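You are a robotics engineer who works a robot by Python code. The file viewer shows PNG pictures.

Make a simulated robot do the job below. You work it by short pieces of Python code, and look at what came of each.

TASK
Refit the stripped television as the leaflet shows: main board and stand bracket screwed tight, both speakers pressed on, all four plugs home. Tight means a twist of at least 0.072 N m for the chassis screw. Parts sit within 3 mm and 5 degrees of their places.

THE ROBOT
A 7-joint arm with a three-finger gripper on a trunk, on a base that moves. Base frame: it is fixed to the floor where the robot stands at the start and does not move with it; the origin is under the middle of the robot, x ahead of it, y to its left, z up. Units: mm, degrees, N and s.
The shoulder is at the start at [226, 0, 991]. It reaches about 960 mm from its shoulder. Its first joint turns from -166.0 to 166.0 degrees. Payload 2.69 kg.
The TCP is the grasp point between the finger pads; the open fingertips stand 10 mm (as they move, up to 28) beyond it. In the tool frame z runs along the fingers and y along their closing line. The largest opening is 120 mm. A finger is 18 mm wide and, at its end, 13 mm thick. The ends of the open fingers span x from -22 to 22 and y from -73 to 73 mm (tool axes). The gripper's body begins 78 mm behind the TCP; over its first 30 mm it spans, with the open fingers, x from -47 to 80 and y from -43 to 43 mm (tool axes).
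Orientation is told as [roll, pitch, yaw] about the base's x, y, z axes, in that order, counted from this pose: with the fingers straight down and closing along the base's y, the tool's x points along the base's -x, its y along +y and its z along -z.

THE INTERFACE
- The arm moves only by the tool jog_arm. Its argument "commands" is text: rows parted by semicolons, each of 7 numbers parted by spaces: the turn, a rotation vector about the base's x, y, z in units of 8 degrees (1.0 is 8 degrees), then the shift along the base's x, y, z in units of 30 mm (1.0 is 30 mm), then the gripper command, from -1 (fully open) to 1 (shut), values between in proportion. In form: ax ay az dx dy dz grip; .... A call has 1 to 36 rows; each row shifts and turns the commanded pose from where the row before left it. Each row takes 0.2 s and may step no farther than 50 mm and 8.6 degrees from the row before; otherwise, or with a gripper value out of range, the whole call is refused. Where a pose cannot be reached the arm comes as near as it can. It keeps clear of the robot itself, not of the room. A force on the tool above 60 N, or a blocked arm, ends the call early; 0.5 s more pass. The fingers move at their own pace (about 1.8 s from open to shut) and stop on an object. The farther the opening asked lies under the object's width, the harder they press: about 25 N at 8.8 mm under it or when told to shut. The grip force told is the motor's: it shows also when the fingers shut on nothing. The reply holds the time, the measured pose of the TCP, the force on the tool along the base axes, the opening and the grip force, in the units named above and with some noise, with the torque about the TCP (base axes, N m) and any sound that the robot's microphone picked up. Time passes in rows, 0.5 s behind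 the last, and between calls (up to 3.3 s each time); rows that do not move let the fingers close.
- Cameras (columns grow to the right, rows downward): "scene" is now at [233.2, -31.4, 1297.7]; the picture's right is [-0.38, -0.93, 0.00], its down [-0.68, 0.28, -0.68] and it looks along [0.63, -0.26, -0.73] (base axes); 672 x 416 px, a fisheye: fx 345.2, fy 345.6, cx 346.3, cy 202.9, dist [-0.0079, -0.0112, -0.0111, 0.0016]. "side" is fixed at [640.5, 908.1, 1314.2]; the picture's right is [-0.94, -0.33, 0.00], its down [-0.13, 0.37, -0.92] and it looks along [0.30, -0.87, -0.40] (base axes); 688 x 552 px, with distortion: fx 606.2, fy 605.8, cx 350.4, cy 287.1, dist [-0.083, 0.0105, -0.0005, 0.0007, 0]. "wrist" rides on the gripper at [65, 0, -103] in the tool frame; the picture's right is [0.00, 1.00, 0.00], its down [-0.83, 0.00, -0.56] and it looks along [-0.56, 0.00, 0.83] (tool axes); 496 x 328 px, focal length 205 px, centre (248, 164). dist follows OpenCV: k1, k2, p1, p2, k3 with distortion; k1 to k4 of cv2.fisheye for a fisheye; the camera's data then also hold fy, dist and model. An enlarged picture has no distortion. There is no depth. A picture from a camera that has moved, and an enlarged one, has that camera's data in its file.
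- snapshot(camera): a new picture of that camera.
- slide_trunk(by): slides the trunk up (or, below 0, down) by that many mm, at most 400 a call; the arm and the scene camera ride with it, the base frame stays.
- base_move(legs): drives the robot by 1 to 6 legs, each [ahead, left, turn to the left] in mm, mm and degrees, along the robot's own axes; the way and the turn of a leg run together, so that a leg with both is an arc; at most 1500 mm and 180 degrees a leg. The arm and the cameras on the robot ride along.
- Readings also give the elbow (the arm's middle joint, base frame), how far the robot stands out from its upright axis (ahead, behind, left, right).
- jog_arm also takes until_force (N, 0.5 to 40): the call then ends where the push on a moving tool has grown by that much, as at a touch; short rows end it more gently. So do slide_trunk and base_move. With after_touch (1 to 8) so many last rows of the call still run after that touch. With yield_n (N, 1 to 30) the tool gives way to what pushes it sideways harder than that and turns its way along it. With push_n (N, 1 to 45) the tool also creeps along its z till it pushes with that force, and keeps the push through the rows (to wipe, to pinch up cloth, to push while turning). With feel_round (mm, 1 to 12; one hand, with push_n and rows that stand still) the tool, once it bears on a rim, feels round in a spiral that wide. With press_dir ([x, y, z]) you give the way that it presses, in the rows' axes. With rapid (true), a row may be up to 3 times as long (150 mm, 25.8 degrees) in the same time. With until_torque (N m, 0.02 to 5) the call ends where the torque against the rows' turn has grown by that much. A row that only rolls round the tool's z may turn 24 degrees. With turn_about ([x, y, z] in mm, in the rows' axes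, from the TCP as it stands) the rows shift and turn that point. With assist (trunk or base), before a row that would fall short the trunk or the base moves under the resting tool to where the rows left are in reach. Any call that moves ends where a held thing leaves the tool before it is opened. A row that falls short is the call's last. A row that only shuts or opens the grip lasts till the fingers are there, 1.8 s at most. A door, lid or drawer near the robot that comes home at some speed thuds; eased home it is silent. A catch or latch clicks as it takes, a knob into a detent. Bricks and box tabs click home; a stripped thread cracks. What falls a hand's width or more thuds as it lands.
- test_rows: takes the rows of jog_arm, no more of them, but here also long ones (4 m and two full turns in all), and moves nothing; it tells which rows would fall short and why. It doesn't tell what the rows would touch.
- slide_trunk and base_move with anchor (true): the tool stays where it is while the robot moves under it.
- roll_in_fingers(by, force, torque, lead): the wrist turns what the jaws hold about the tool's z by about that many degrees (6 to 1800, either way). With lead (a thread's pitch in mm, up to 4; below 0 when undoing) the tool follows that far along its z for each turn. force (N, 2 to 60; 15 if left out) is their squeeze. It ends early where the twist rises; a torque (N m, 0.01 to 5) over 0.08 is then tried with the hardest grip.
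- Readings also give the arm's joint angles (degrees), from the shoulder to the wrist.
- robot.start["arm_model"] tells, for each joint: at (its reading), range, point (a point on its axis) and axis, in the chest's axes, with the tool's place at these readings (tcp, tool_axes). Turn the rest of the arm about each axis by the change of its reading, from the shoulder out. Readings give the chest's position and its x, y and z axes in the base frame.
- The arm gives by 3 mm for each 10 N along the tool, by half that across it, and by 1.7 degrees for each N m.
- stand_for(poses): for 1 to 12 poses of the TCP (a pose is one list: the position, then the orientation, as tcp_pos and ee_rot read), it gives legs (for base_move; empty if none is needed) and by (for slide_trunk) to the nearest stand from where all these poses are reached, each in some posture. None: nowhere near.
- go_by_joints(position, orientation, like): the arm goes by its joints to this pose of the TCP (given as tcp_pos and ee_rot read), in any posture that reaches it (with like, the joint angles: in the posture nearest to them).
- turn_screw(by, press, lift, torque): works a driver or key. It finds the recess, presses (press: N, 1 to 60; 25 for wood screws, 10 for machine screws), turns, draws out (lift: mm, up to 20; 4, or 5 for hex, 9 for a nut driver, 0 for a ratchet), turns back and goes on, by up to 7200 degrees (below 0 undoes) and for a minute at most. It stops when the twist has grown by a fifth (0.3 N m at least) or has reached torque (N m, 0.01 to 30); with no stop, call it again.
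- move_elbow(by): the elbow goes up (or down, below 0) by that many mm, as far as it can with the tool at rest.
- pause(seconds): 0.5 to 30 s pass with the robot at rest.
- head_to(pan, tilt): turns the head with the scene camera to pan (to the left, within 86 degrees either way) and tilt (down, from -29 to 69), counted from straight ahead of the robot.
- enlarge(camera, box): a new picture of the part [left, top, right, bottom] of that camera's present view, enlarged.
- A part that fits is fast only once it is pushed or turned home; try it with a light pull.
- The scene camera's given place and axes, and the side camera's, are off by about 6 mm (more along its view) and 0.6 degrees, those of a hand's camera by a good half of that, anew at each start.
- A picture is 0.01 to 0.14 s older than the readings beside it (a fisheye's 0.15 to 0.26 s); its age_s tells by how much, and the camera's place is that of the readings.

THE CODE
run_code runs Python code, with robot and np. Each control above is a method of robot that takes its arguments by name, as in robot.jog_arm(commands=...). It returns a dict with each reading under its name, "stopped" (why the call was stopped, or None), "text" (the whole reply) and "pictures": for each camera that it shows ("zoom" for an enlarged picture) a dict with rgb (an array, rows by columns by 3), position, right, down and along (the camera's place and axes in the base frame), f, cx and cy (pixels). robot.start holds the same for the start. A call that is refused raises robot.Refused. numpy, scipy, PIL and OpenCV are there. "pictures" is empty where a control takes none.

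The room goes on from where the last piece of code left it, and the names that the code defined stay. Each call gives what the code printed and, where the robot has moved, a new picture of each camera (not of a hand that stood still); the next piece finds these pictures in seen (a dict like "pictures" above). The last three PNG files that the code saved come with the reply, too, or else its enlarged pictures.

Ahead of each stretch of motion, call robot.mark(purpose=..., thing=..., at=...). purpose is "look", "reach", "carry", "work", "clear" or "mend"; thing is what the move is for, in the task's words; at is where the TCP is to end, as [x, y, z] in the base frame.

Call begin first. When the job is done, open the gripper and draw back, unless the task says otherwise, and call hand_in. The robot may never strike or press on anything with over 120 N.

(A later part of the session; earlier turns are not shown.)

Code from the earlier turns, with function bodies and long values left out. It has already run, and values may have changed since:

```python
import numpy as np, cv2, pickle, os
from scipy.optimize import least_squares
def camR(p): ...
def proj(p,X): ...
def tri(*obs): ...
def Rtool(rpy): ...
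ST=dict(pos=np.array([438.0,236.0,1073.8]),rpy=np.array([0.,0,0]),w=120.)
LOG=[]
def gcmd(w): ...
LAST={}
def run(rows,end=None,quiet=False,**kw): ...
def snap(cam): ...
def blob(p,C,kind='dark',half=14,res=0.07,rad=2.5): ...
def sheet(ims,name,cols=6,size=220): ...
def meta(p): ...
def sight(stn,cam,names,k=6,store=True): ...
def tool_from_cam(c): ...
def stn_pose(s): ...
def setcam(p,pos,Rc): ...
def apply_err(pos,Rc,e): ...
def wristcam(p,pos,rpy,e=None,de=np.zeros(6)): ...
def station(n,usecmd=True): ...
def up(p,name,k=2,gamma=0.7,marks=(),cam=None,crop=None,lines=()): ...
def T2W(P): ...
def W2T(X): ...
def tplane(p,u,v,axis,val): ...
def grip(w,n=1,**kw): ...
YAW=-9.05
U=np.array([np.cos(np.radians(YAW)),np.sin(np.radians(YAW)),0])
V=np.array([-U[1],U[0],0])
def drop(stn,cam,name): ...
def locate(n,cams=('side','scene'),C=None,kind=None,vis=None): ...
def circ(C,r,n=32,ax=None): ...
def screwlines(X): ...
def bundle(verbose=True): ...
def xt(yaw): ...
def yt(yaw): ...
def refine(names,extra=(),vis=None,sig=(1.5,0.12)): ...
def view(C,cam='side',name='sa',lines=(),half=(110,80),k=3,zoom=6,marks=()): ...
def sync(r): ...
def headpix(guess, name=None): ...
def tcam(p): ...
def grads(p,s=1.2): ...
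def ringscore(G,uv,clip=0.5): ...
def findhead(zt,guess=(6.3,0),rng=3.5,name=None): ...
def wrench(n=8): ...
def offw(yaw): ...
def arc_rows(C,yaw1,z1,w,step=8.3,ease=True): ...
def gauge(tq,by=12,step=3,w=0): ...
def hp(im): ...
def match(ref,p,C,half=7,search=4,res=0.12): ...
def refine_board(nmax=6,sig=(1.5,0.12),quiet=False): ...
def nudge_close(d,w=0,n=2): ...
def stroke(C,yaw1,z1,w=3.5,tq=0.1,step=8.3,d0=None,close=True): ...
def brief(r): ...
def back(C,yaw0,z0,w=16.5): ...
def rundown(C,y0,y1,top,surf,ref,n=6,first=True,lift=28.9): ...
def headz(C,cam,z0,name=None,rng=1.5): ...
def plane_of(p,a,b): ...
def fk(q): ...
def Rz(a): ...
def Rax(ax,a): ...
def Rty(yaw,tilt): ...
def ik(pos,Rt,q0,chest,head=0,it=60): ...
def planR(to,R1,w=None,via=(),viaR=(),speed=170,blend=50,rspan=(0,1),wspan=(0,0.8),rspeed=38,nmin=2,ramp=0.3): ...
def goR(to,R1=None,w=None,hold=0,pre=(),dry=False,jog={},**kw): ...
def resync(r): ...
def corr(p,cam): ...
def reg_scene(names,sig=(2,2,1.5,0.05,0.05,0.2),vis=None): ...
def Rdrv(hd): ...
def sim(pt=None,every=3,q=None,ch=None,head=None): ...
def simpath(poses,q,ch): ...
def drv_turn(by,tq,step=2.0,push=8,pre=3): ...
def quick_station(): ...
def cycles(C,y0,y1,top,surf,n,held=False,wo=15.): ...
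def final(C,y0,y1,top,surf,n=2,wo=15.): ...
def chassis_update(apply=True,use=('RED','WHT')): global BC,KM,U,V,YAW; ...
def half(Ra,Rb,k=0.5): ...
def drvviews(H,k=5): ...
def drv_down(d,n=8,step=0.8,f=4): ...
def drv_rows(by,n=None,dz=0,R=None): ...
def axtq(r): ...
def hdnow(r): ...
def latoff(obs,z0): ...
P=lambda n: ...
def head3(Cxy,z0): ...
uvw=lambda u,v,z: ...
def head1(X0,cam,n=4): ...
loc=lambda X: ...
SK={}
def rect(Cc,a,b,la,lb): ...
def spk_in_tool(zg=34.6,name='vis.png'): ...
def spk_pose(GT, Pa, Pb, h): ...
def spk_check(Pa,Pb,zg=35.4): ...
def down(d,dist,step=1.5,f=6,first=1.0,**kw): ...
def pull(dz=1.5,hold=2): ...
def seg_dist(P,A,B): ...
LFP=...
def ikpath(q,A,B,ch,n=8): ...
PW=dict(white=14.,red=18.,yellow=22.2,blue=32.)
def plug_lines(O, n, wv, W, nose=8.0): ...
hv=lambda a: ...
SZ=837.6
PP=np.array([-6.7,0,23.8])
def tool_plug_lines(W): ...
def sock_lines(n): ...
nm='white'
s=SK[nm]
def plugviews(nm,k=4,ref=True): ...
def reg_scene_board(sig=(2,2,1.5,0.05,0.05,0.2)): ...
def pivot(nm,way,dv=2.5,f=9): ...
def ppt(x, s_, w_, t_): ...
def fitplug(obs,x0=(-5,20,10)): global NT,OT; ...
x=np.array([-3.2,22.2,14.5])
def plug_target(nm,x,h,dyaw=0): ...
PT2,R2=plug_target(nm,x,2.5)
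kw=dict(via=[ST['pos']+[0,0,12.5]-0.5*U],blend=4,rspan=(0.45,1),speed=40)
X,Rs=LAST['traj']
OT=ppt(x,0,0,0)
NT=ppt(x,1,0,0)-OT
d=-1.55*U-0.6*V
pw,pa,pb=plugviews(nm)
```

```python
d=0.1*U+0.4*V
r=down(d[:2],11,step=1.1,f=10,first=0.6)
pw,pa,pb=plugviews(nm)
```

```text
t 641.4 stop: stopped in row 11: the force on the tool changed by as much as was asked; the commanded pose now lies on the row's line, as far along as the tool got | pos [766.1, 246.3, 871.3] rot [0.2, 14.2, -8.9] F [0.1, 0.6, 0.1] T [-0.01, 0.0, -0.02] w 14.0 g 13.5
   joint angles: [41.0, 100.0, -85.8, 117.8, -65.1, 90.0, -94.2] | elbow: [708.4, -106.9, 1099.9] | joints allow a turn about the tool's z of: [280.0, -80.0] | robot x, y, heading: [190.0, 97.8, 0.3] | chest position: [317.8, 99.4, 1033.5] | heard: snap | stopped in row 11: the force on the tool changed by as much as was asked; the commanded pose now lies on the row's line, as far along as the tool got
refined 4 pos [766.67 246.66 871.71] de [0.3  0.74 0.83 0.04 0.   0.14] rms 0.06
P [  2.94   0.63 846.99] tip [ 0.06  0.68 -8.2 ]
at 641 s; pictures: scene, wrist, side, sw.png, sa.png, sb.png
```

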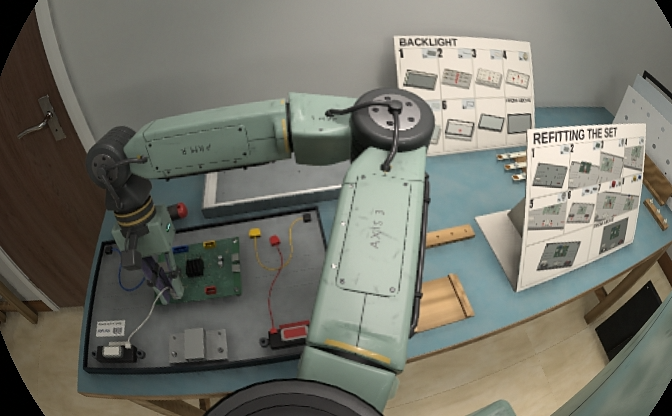

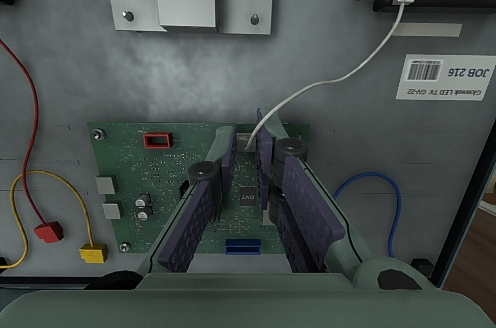

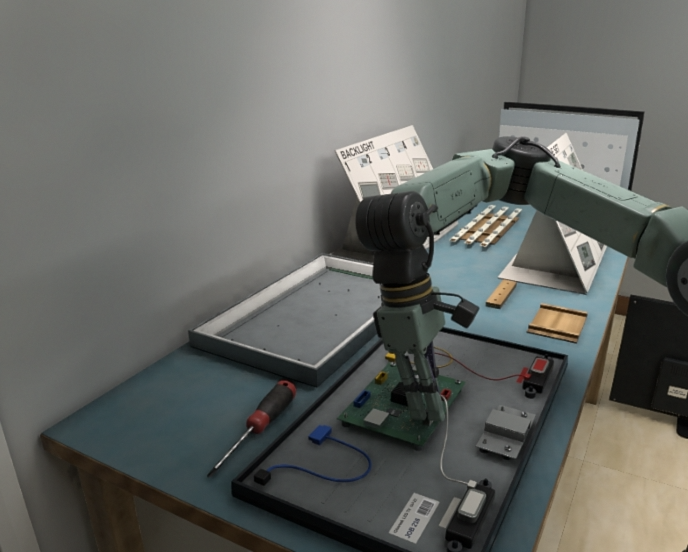

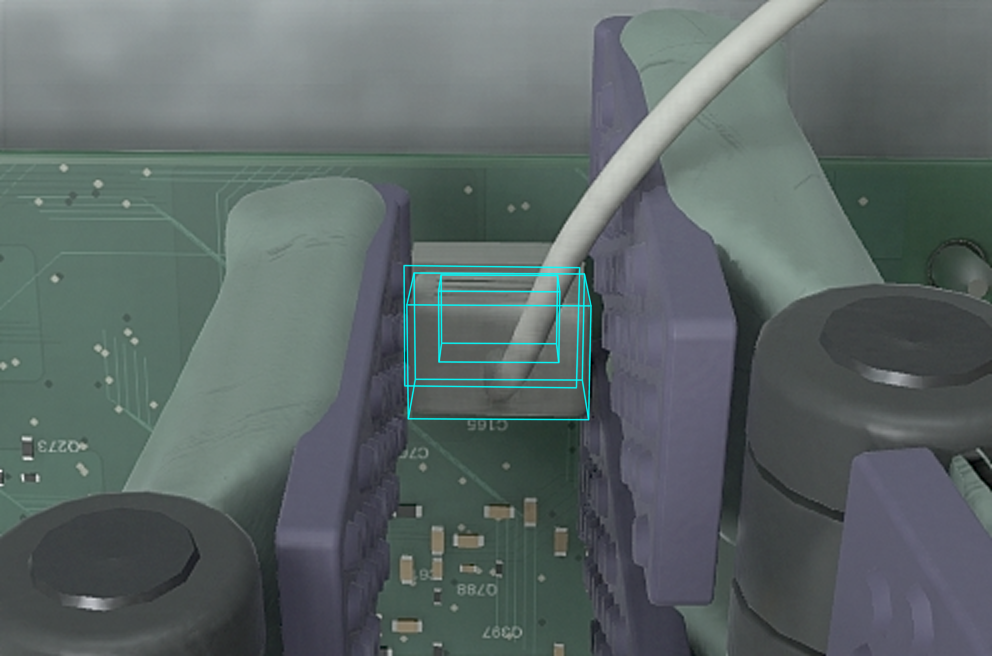

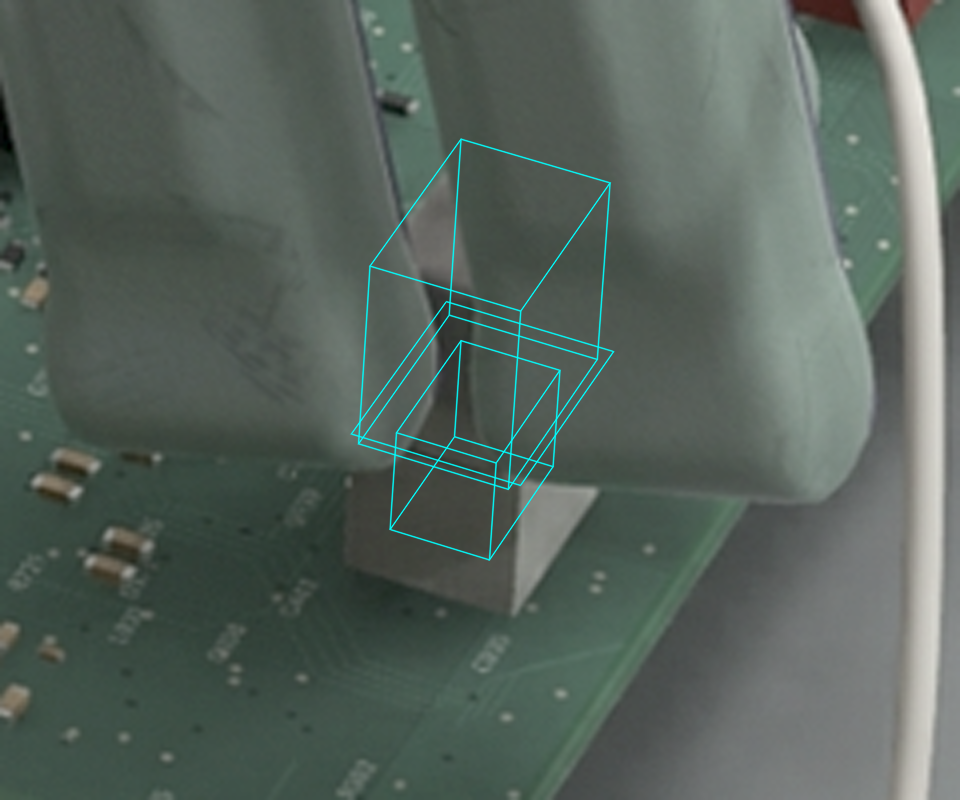

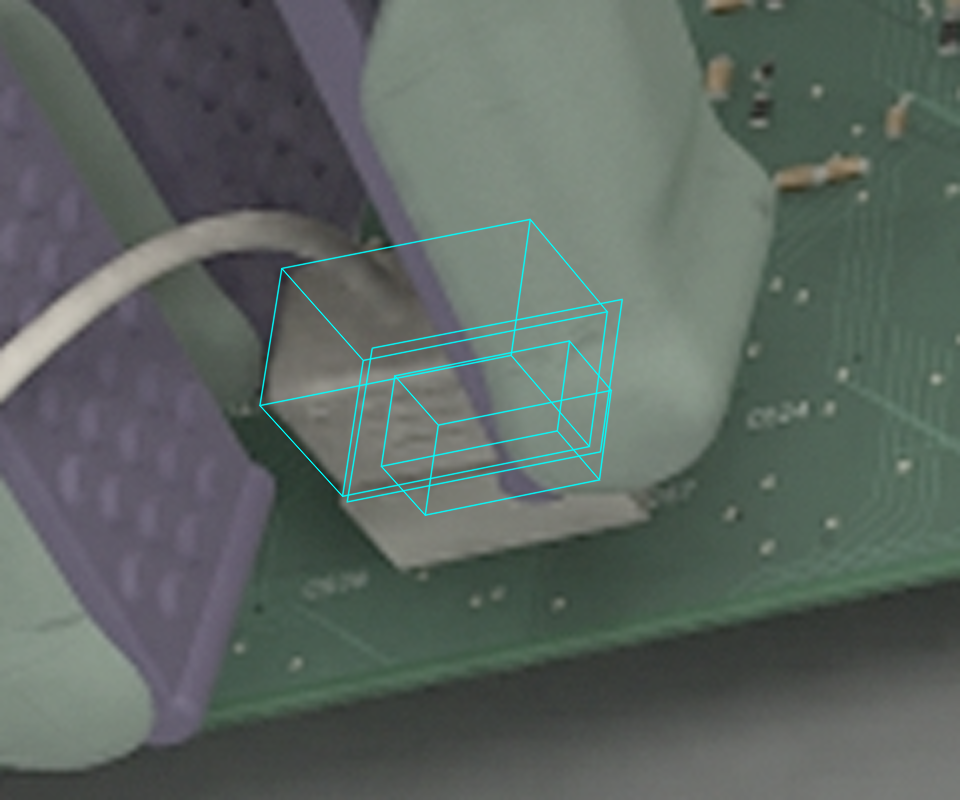

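```python
r=pull(1.2)
quick_station(); refine_board(); print(loc(T2W(OT+20*NT)))
Xr=uvw(42,-152,820)
pa=view(Xr,'side','sa',half=(110,90),k=4,zoom=6); pb=view(Xr,'scene','sb',half=(110,90),k=4,zoom=6); pw=view(Xr,'wrist','sw',half=(160,130),k=3,zoom=6)
```

```text
t 642.2 stop: None | pos [766.0, 246.1, 871.4] rot [0.3, 14.2, -8.8] F [1.9, 2.1, -3.8] T [0.07, -0.03, 0.02] w 14.0 g 13.8
   mean force: [1.39, 2.46, -3.03] | joint angles: [41.3, 99.9, -85.6, 118.0, -65.2, 89.9, -94.2] | elbow: [708.2, -104.0, 1097.2] | joints allow a turn about the tool's z of: [280.0, -80.0] | robot x, y, heading: [190.0, 97.8, 0.3] | chest position: [317.9, 99.6, 1033.5]
refined 4 pos [766.59 246.55 871.69] de [ 0.42  0.61  0.78  0.08 -0.02  0.06] rms 0.07
[-49.91  36.51 829.38]
at 642 s; pictures: scene, wrist, side, sa.png, sb.png, sw.png
```

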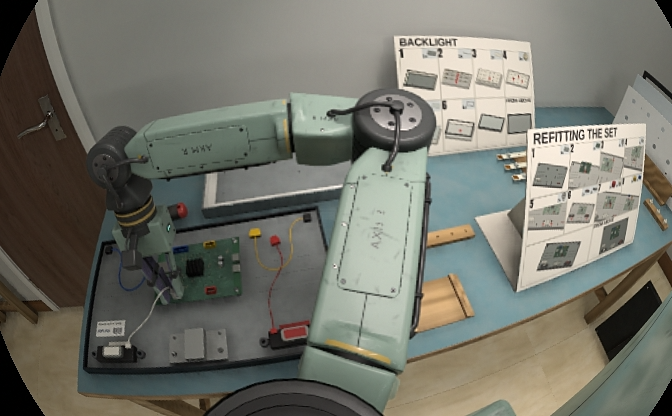

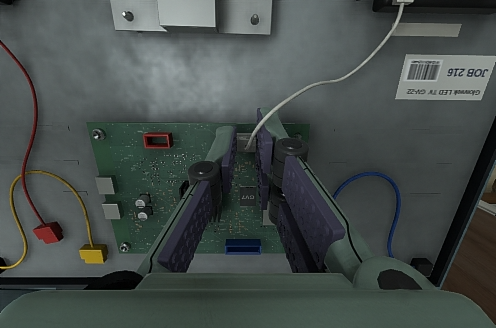

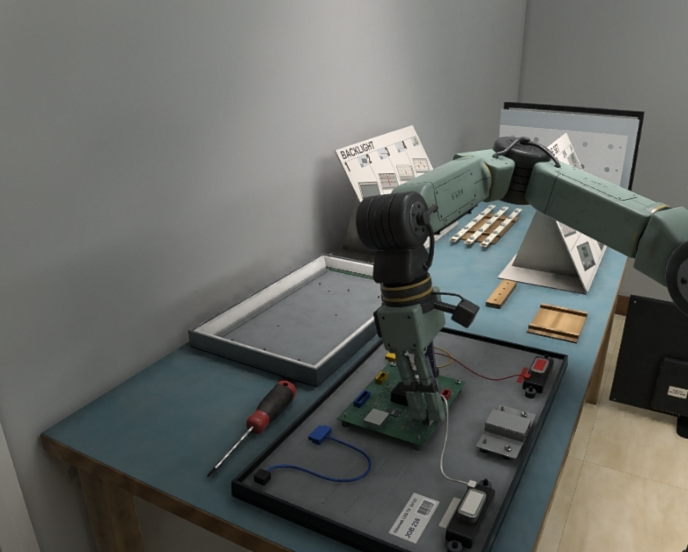

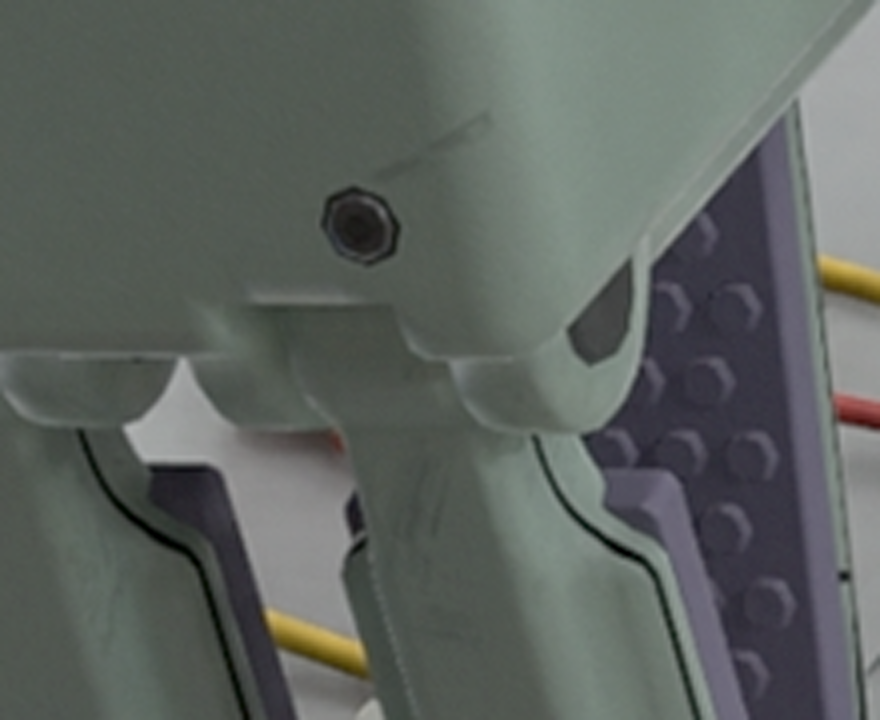

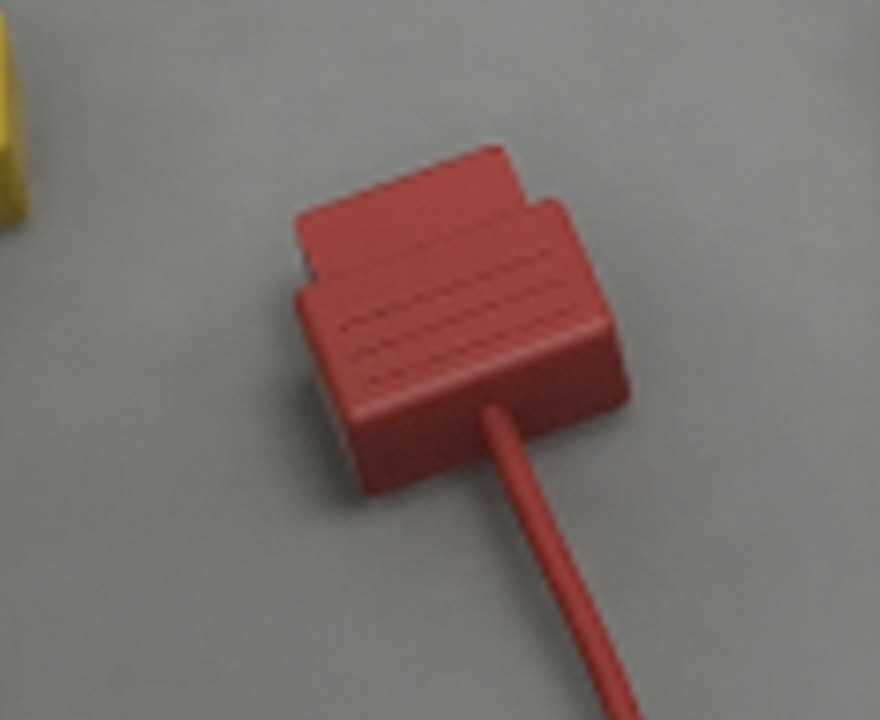

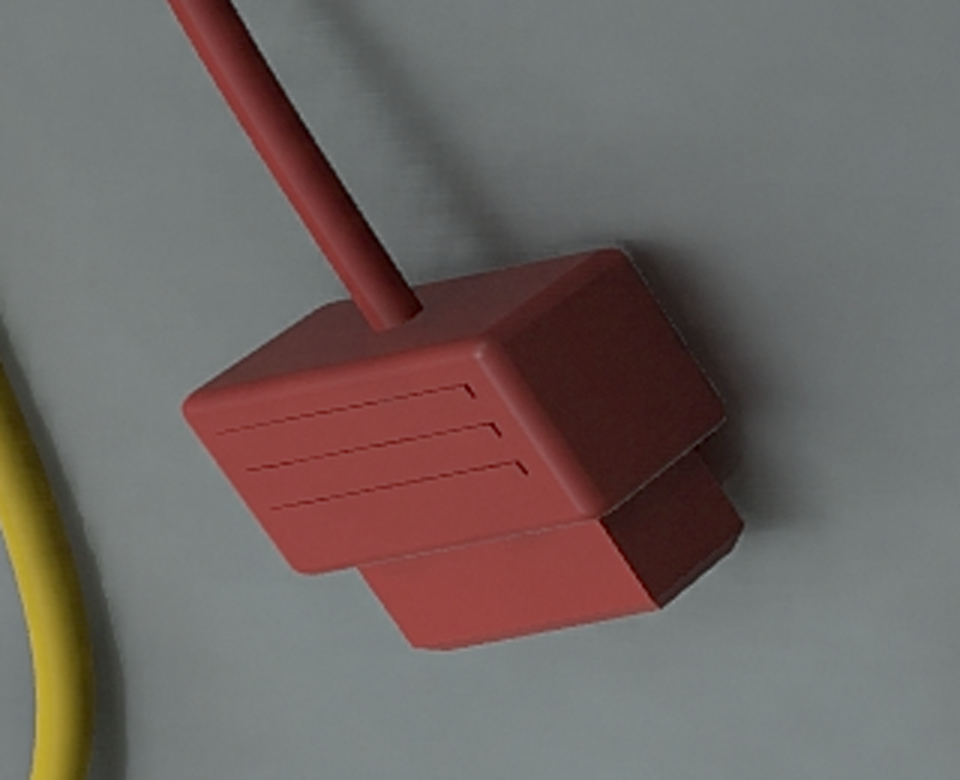

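```python
def plug_from(Q):
    d=Q['fl']+Q['fr']-Q['rl']-Q['rr']; wv=Q['rl']-Q['rr']+Q['fl']-Q['fr']
    h1,h2=np.degrees(np.arctan2(d[1],d[0])),np.degrees(np.arctan2(wv[1],wv[0]))-90; hd=0.3*h1+0.7*h2
    O=np.r_[((Q['rl']+Q['rr']+Q['fl']+Q['fr'])/4)[:2],819.8]-6*hv(hd); print('hd',round(h1,1),round(h2,1),'O',O,loc(O),'W',np.linalg.norm(wv)/2,[round(q[2],1) for q in Q.values()]); return O,hd
pts=dict(rl=((353,418),(481,350)),rr=((610,322),(183,407)),fr=((560,198),(303,576)),fl=((297,290),(598,516)))
OW,hd=plug_from({k:tri((pb,*a),(pw,*b))[0] for k,(a,b) in pts.items()})
nm='red'; s=SK[nm]
robot.mark(purpose='clear',thing='white plug',at=(ST['pos']+[0,0,45]).tolist())
r=grip(22,1,quiet=True)
PGp=np.r_[(OW-2.0*hv(hd))[:2],844.1]
robot.mark(purpose='reach',thing='red plug',at=PGp.tolist())
PHp=PGp+[0,0,12]
ST['pos']=T2W([0,0,0])+[0,0,1]; ST['rpy']=np.array([0.2,14.2,-8.85])
kw=dict(via=[ST['pos']+[6,0,48],PHp+[0,0,42]],blend=30,rspan=(0.15,0.85),wspan=(0.3,0.8),speed=160)
rows,end=planR(PHp,Rty(hd,0),25,**kw); sim(every=4)
r=goR(PHp,Rty(hd,0),25,hold=1,**kw); print('elbow to leaflet',np.linalg.norm(LFP-r['elbow'],axis=1).min())
quick_station(); refine_board(); print(T2W([0,0,0]),PHp,W2T(OW))
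L=plug_lines(OW,hv(hd),hv(hd+90),PW[nm])
def foot(P,hd,w): return [rect(np.r_[P[:2],817.3]+sg*(w/2+6.5)*hv(hd+90),hv(hd),hv(hd+90),l,13) for sg,l in [(1,44),(-1,18)]]
pw=view(OW+6*hv(hd),'wrist','sw',half=(248,164),k=2,zoom=3.5,lines=L+foot(PGp,hd,24))
pa=view(OW+6*hv(hd)+[0,0,5],'side','sa',half=(240,180),k=2,zoom=6,lines=L+foot(PGp,hd,24))
view(uvw(SK['white']['u'],SK['white']['v'],840),'side','sb',half=(100,90),k=3,zoom=6);
```

```text
hd 3.5 4.0 O [820.5   44.44 819.8 ] [  37.43 -154.81  819.8 ] W 17.186005153423494 [np.float64(824.1), np.float64(824.2), np.float64(823.7), np.float64(824.0)]
0 q [ 41. 100. -86. 118. -65.  90. -94.] e 0.0 el [ 708. -106. 1099.] wr [ 824.  237. 1101.] tcp [767. 247. 873.] 
4 q [  47.  103.  -80.  117.  -63.   95. -101.] e 0.0 el [ 684. -129. 1119.] wr [ 829.  201. 1147.] tcp [781. 208. 916.] 
8 q [  64.  100.  -79.  121.  -74.   96. -123.] e 0.0 el [ 604. -203. 1100.] wr [ 819.   86. 1138.] tcp [809.  86. 903.] 
12 q [  70.   95.  -83.  122.  -82.   93. -130.] e 0.0 el [ 576. -223. 1068.] wr [ 819.   44. 1092.] tcp [818.  44. 856.] 
t 645.9 stop: None | pos [815.7, 44.8, 853.6] rot [0.0, 0.1, 3.5] F [0.2, -0.8, -0.7] T [0.01, 0.01, 0.01] w 24.4 g 0.0
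   joint angles: [69.6, 94.6, -83.5, 122.6, -82.4, 93.1, -129.9] | elbow: [575.2, -222.5, 1068.7] | joints allow a turn about the tool's z of: [310.0, -40.0] | robot x, y, heading: [190.0, 97.8, 0.3] | chest position: [317.8, 99.4, 1033.1]
elbow to leaflet 171.83028943509035
refined 6 pos [817.58  43.66 854.45] de [ 1.4  -0.89  0.81 -0.15 -0.03 -0.21] rms 0.12
[817.58  43.66 854.45] [818.5   44.31 856.1 ] [-3.06  0.71 34.64]
at 646 s; pictures: scene, wrist, side, sw.png, sa.png, sb.png
```

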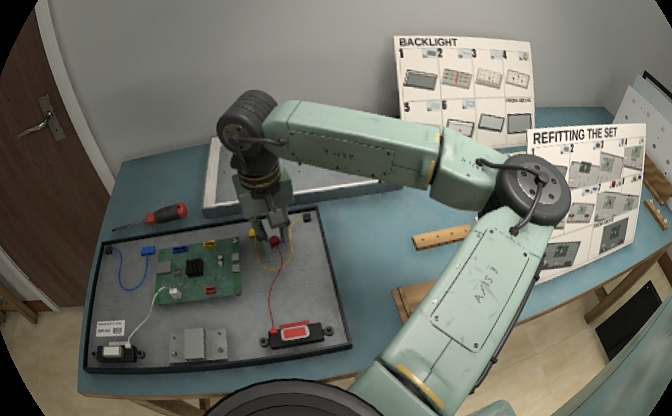

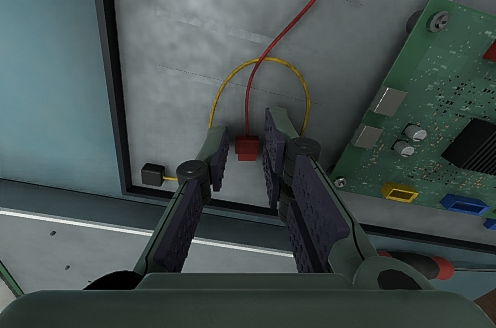

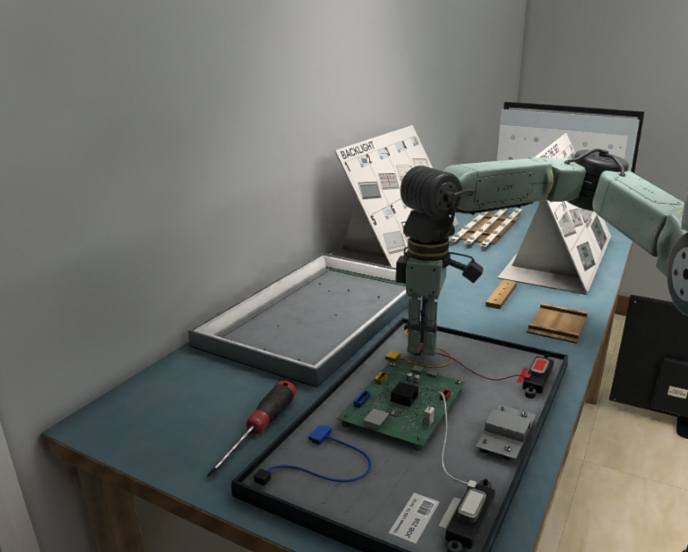

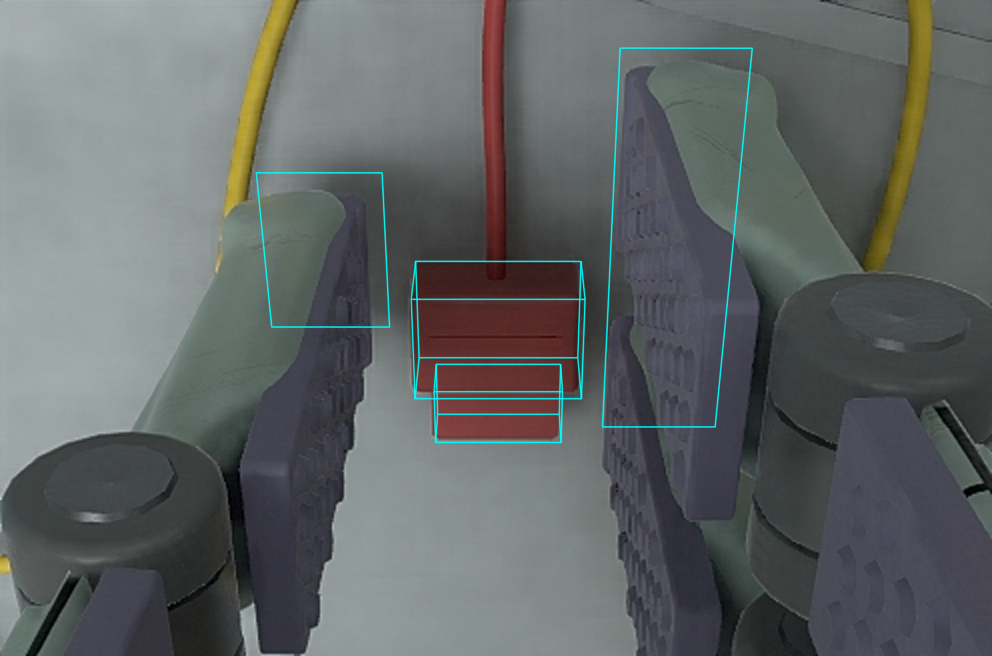

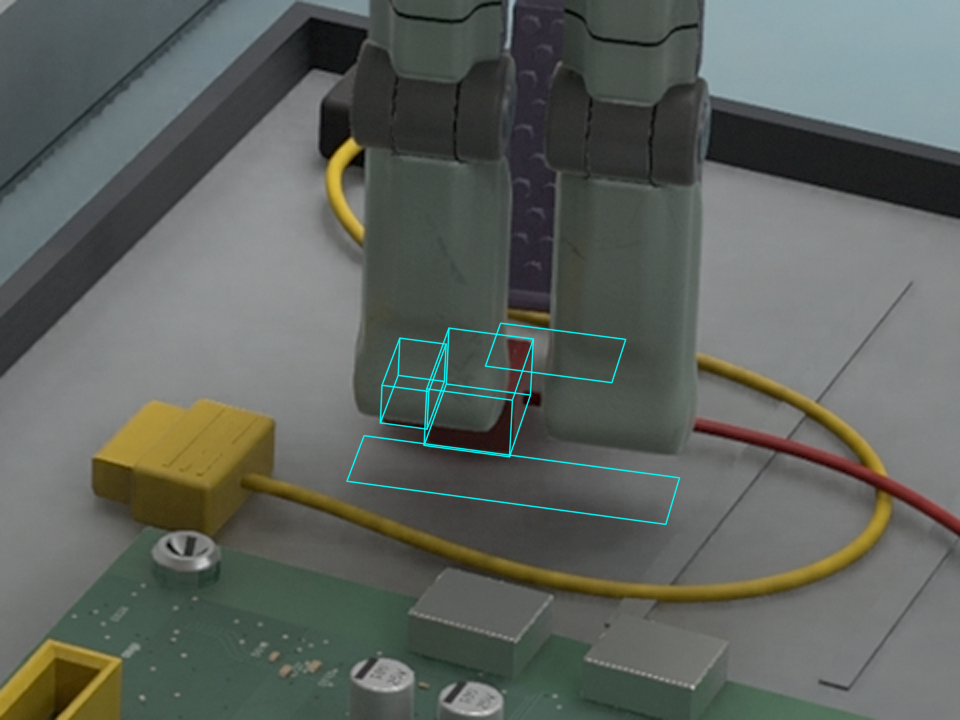

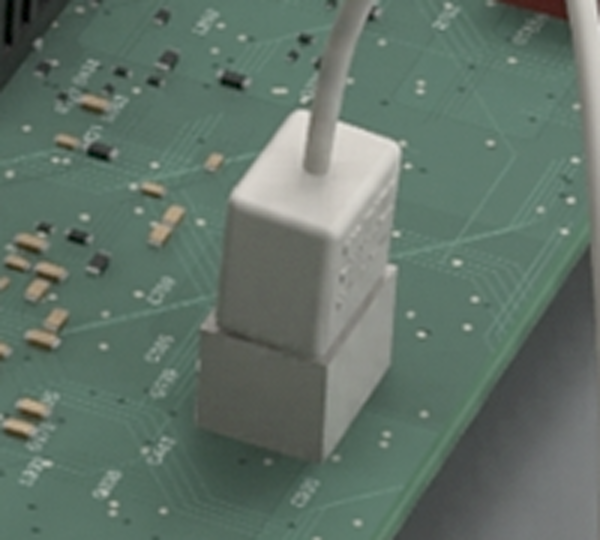

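```python
def plug_down_and_pinch(OW,hd,W,wo,rear=-2.2,ycorr=0.0):
    global OT,NT
    o=W2T(OW); d=Rtool(ST['rpy'])@((o-[rear,-ycorr,24.3])*[0.75,0.75,1]); d[2]+=0.3*(T2W([0,0,0])[2]-ST['pos'][2])
    ST['pos']=T2W([0,0,0])
    r=goR(ST['pos']+d,None,wo,speed=35,hold=1)
    quick_station(); refine_board(); o=W2T(OW); print('plug in tool',o)
    e=o-[rear,-ycorr,24.3]; rows=[]; d=np.zeros(3)
    if abs(e[0])>0.6 or abs(e[2])>0.6 or abs(e[1])>1.5:
        d=Rtool(ST['rpy'])@(e*0.75); rows=[np.r_[0,0,0,d/30,gcmd(wo)]]
    w=W-2.3
    r=run(rows+[np.r_[np.zeros(6),gcmd(w)]]*2,dict(pos=T2W([0,0,0])+d,w=w))
    quick_station(); refine_board(); OT=W2T(OW); print('plug in tool',OT); OT[1]=0; NT=np.array([-1.,0,0])
    return view(OW+6*hv(hd),'wrist','sw',half=(248,164),k=2,zoom=4,lines=tool_plug_lines(W))
pw=plug_down_and_pinch(OW,hd,PW[nm],24.9,ycorr=-0.2)
```

```text
t 646.6 stop: None | pos [817.2, 44.3, 843.9] rot [0.0, 0.1, 3.5] F [-1.4, 0.5, 2.4] T [0.05, -0.05, 0.02] w 24.4 g 0.0
   joint angles: [69.4, 94.0, -84.8, 122.7, -83.7, 92.4, -129.8] | elbow: [579.1, -225.2, 1062.9] | joints allow a turn about the tool's z of: [310.0, -40.0] | robot x, y, heading: [190.0, 97.8, 0.3] | chest position: [317.6, 99.4, 1033.2]
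refined 3 pos [818.79  44.85 843.99] de [1.12 0.39 0.32 0.01 0.02 0.02] rms 0.11
plug in tool [-1.76 -0.52 24.19]
t 647.6 stop: None | pos [817.1, 44.3, 843.6] rot [0.0, 0.1, 3.5] F [1.0, -0.1, 2.1] T [-0.01, 0.03, -0.01] w 18.1 g 4.4
   mean force: [-0.03, 0.3, 2.64] | joint angles: [69.5, 93.9, -84.8, 122.9, -83.8, 92.3, -129.8] | elbow: [576.9, -221.9, 1061.1] | joints allow a turn about the tool's z of: [310.0, -40.0] | robot x, y, heading: [190.0, 97.8, 0.3] | chest position: [317.7, 99.4, 1033.2]
refined 3 pos [818.82  44.82 843.8 ] de [ 0.96  0.13  0.27 -0.   -0.01  0.05] rms 0.08
plug in tool [-1.69 -0.5  23.99]
at 648 s; pictures: scene, wrist, side, sw.png
```

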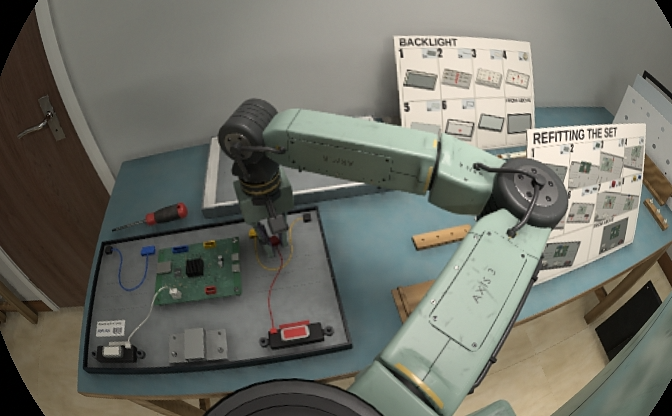

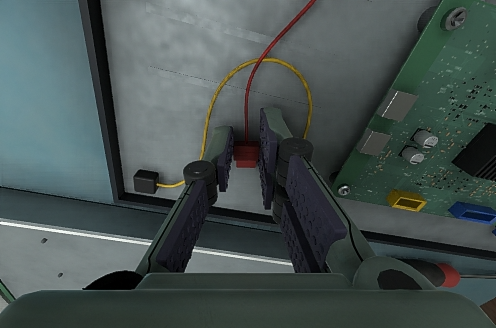

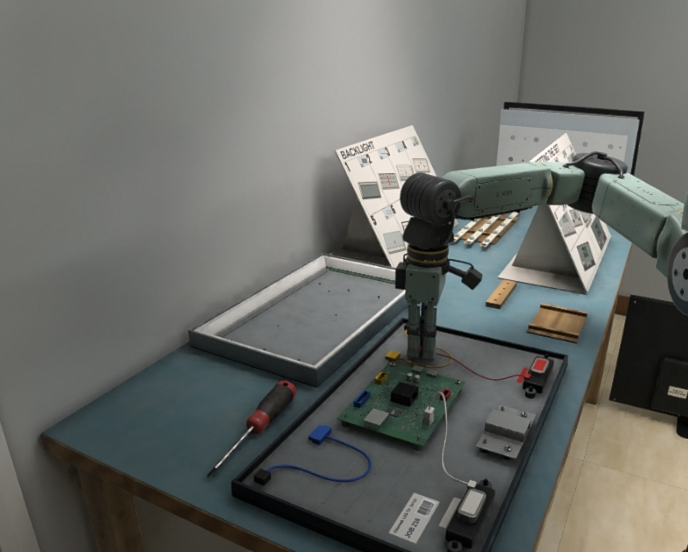

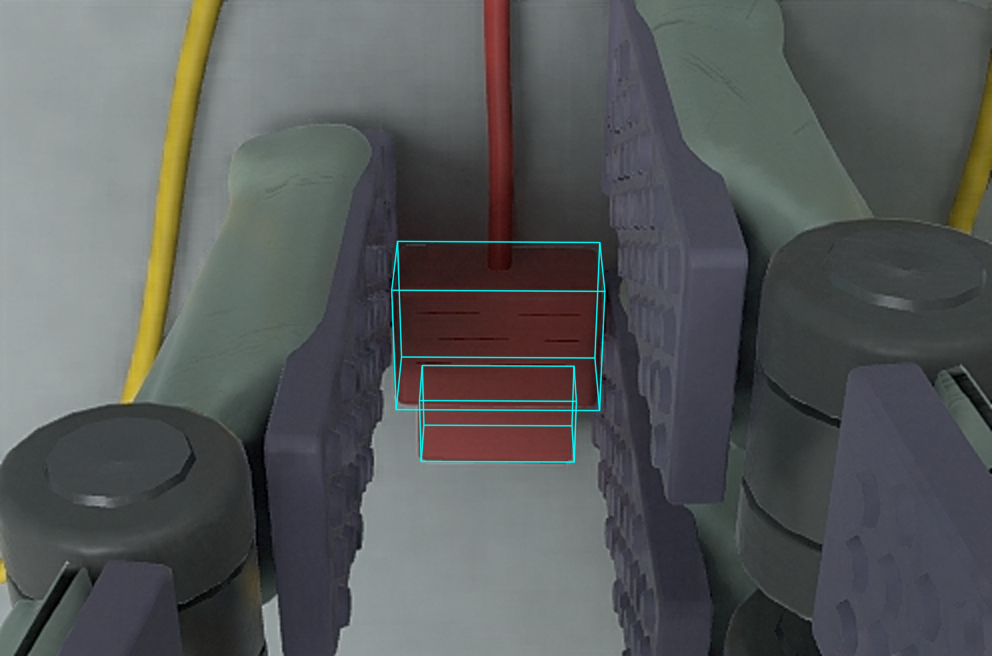

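```python
def carry_to_wall(nm,du=-21,lift=52,dry=False,tilt=45):
    s=SK[nm]; R=Rty(YAW,tilt); PT1=uvw(s['u']+du,s['v']+2.5,847)-R@PP
    ST['pos']=T2W([0,0,0]); ST['rpy']=np.array(LOG[-1]['ee_rot'],float)
    kw=dict(via=[ST['pos']+[0,0,lift],PT1+[0,0,lift-24]],blend=25,rspan=(0.12,0.85),speed=130)
    rows,end=planR(PT1,R,None,**kw); X,Rs=LAST['traj']
    if dry:
        for x_,R_ in zip(X,Rs): print(loc(x_+R_@[-22,PW[nm]/2+6,28]).round(0),loc(x_+R_@[-22,0,27]).round(0),loc(x_+R_@[22,PW[nm]/2+6,28]).round(0))
        sim(every=4); goR(PT1,R,dry=True,**kw); return
    robot.mark(purpose='carry',thing=nm+' plug',at=PT1.tolist())
    return goR(PT1,R,None,hold=1,**kw)
r=carry_to_wall(nm)
pw,pa,pb=plugviews(nm)
```

```text
t 650.3 stop: None | pos [744.2, 184.6, 868.3] rot [0.1, 45.0, -8.9] F [-0.2, 0.5, 0.0] T [0.0, 0.02, -0.01] w 18.1 g 4.7
   joint angles: [45.3, 98.0, -96.1, 105.1, -42.2, 99.6, -111.5] | elbow: [696.9, -131.0, 1078.9] | joints allow a turn about the tool's z of: [300.0, -70.0] | robot x, y, heading: [190.0, 97.8, 0.3] | chest position: [317.8, 99.4, 1033.5]
refined 2 pos [745.62 184.58 867.44] de [ 1.8   0.56 -0.46  0.01 -0.   -0.06] rms 0.02
P [-20.84   1.85 845.87] tip [-10.38   1.91  -2.46]
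at 650 s; pictures: scene, wrist, side, sw.png, sa.png, sb.png
```

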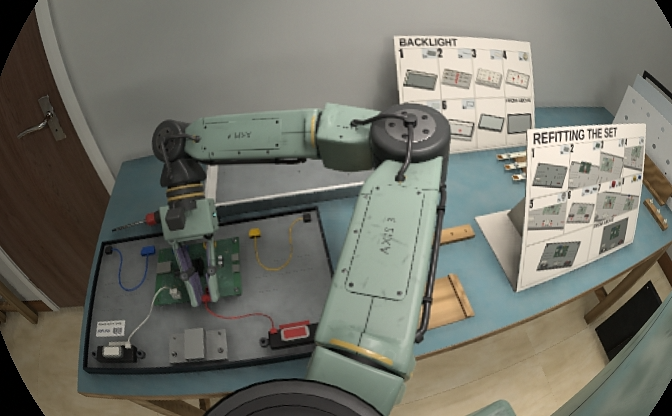

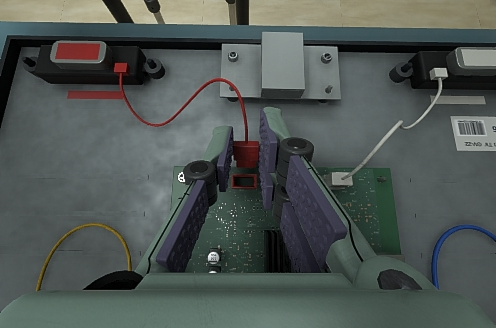

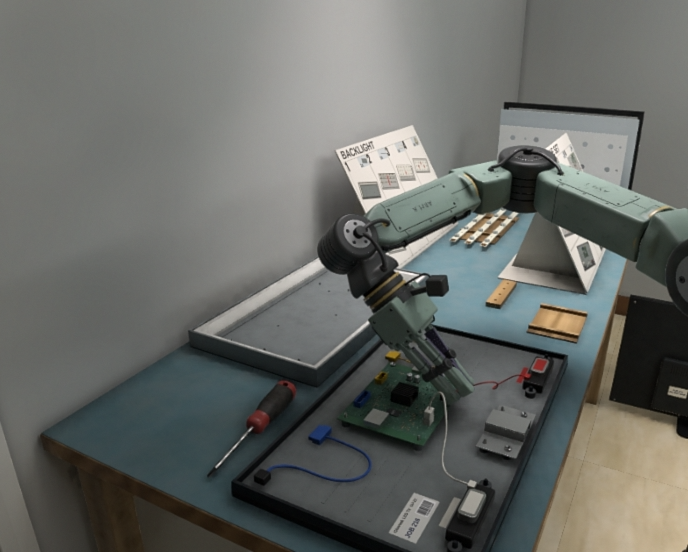

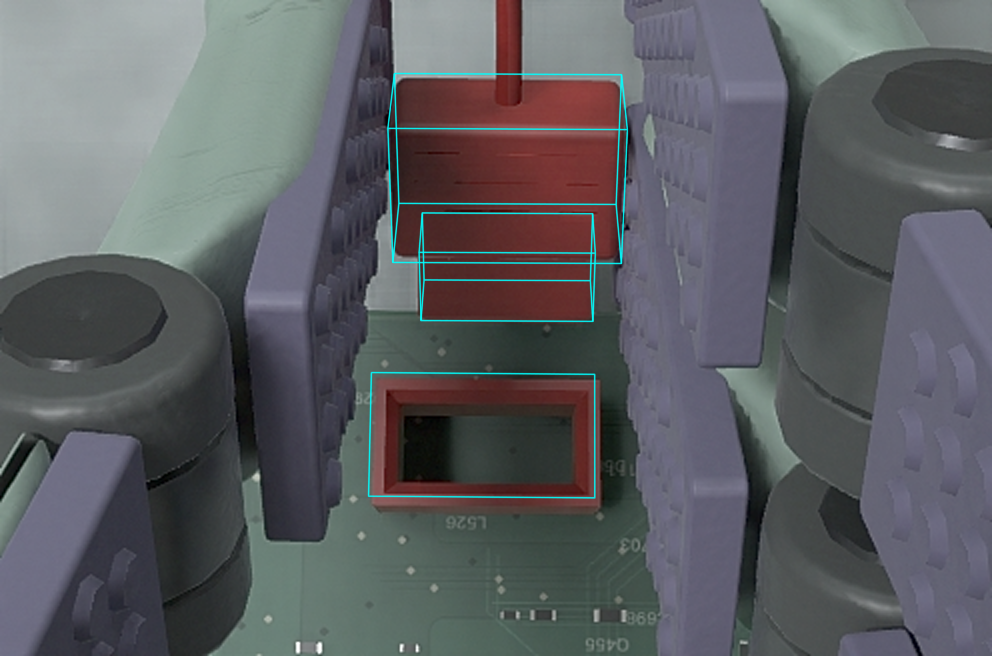

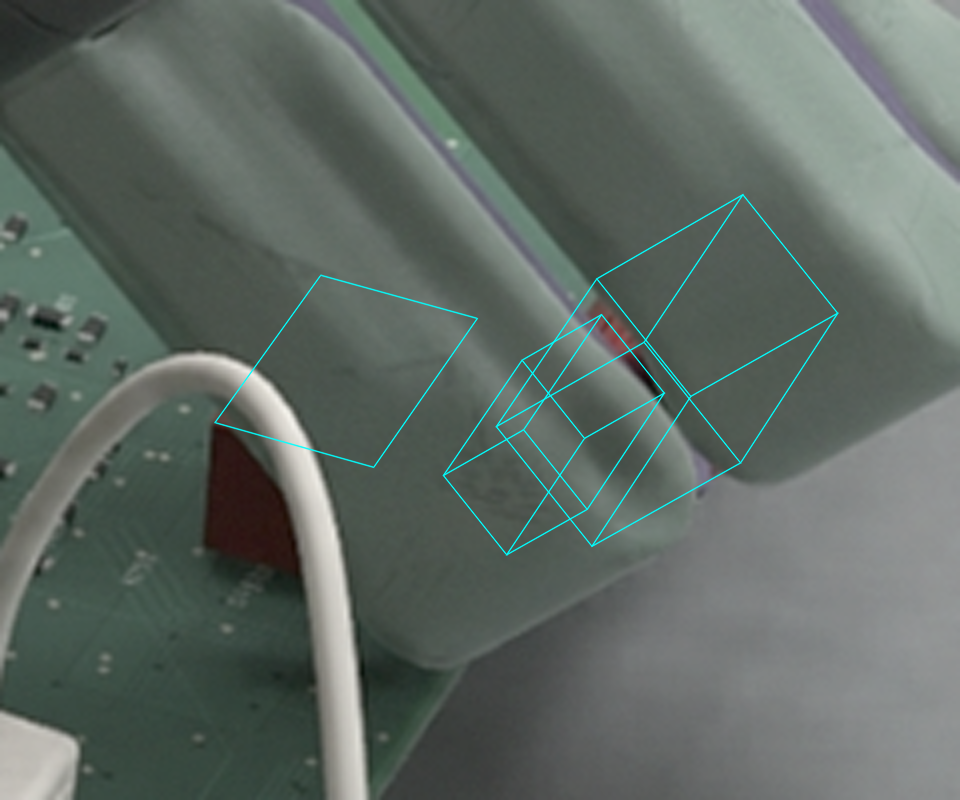

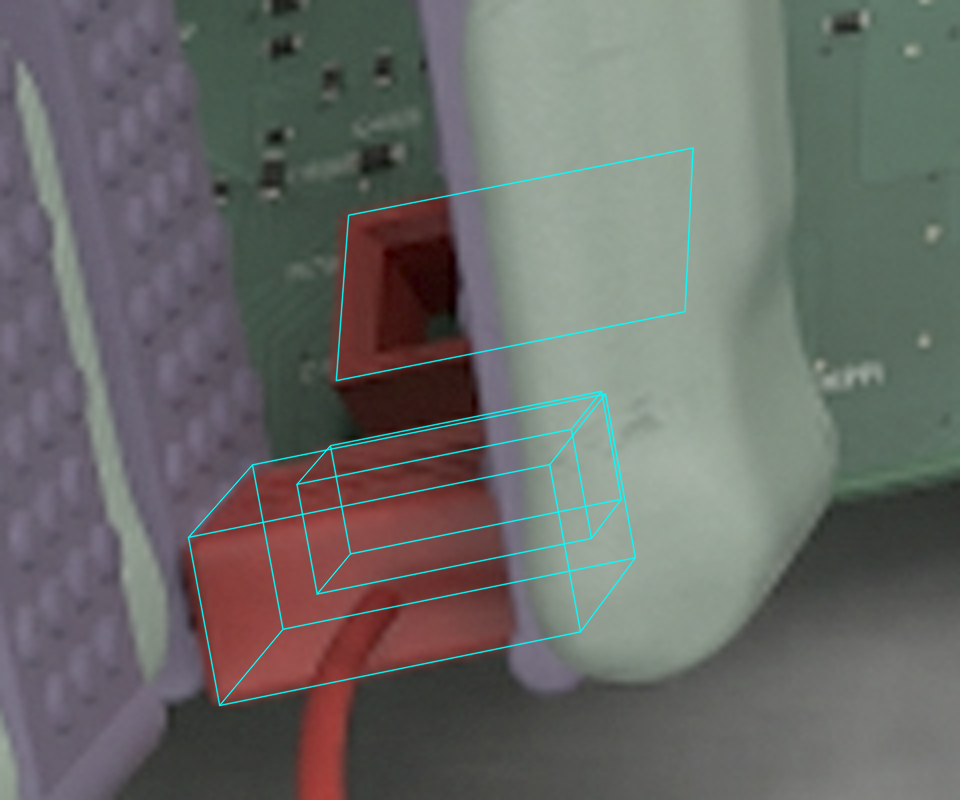

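```python
WAY=[(-18.2,844.4,45),(-15.0,844.4,45),(-12.0,845.6,44),(-10.0,846.5,40),(-8.6,847.2,34),(-7.7,847.6,27),(-7.1,847.7,20),(-6.6,847.7,13),(-6.3,847.7,7),(-6.1,847.7,2.5),(-6.0,847.7,0)]
ST['rpy']=np.array([0.1,45,-8.95])
robot.mark(purpose='work',thing='red plug',at=(uvw(s['u']-6,s['v']+2.5,847.7)-Rty(YAW,0)@PP).tolist())
r=pivot(nm,WAY)
x=np.array([-3.5,21.3,8.]); OT=ppt(x,0,0,0); NT=ppt(x,1,0,0)-OT
pw,pa,pb=plugviews(nm)
```

```text
t 652.9 stop: None | pos [741.3, 186.2, 874.2] rot [-0.2, 0.0, -9.1] F [-1.8, 0.2, -0.1] T [-0.03, 0.03, 0.0] w 18.1 g 4.4
   joint angles: [54.9, 108.5, -83.6, 134.5, -72.3, 81.7, -91.6] | elbow: [643.3, -156.2, 1150.9] | joints allow a turn about the tool's z of: [270.0, -80.0] | robot x, y, heading: [190.0, 97.8, 0.3] | chest position: [317.7, 99.3, 1033.9]
refined 7 pos [741.88 186.28 873.85] de [ 0.27 -0.01 -0.13  0.01  0.07 -0.07] rms 0.07
P [ -6.04   2.85 850.04] tip [-6.48  2.79 -4.86]
at 653 s; pictures: scene, wrist, side, sw.png, sa.png, sb.png
```

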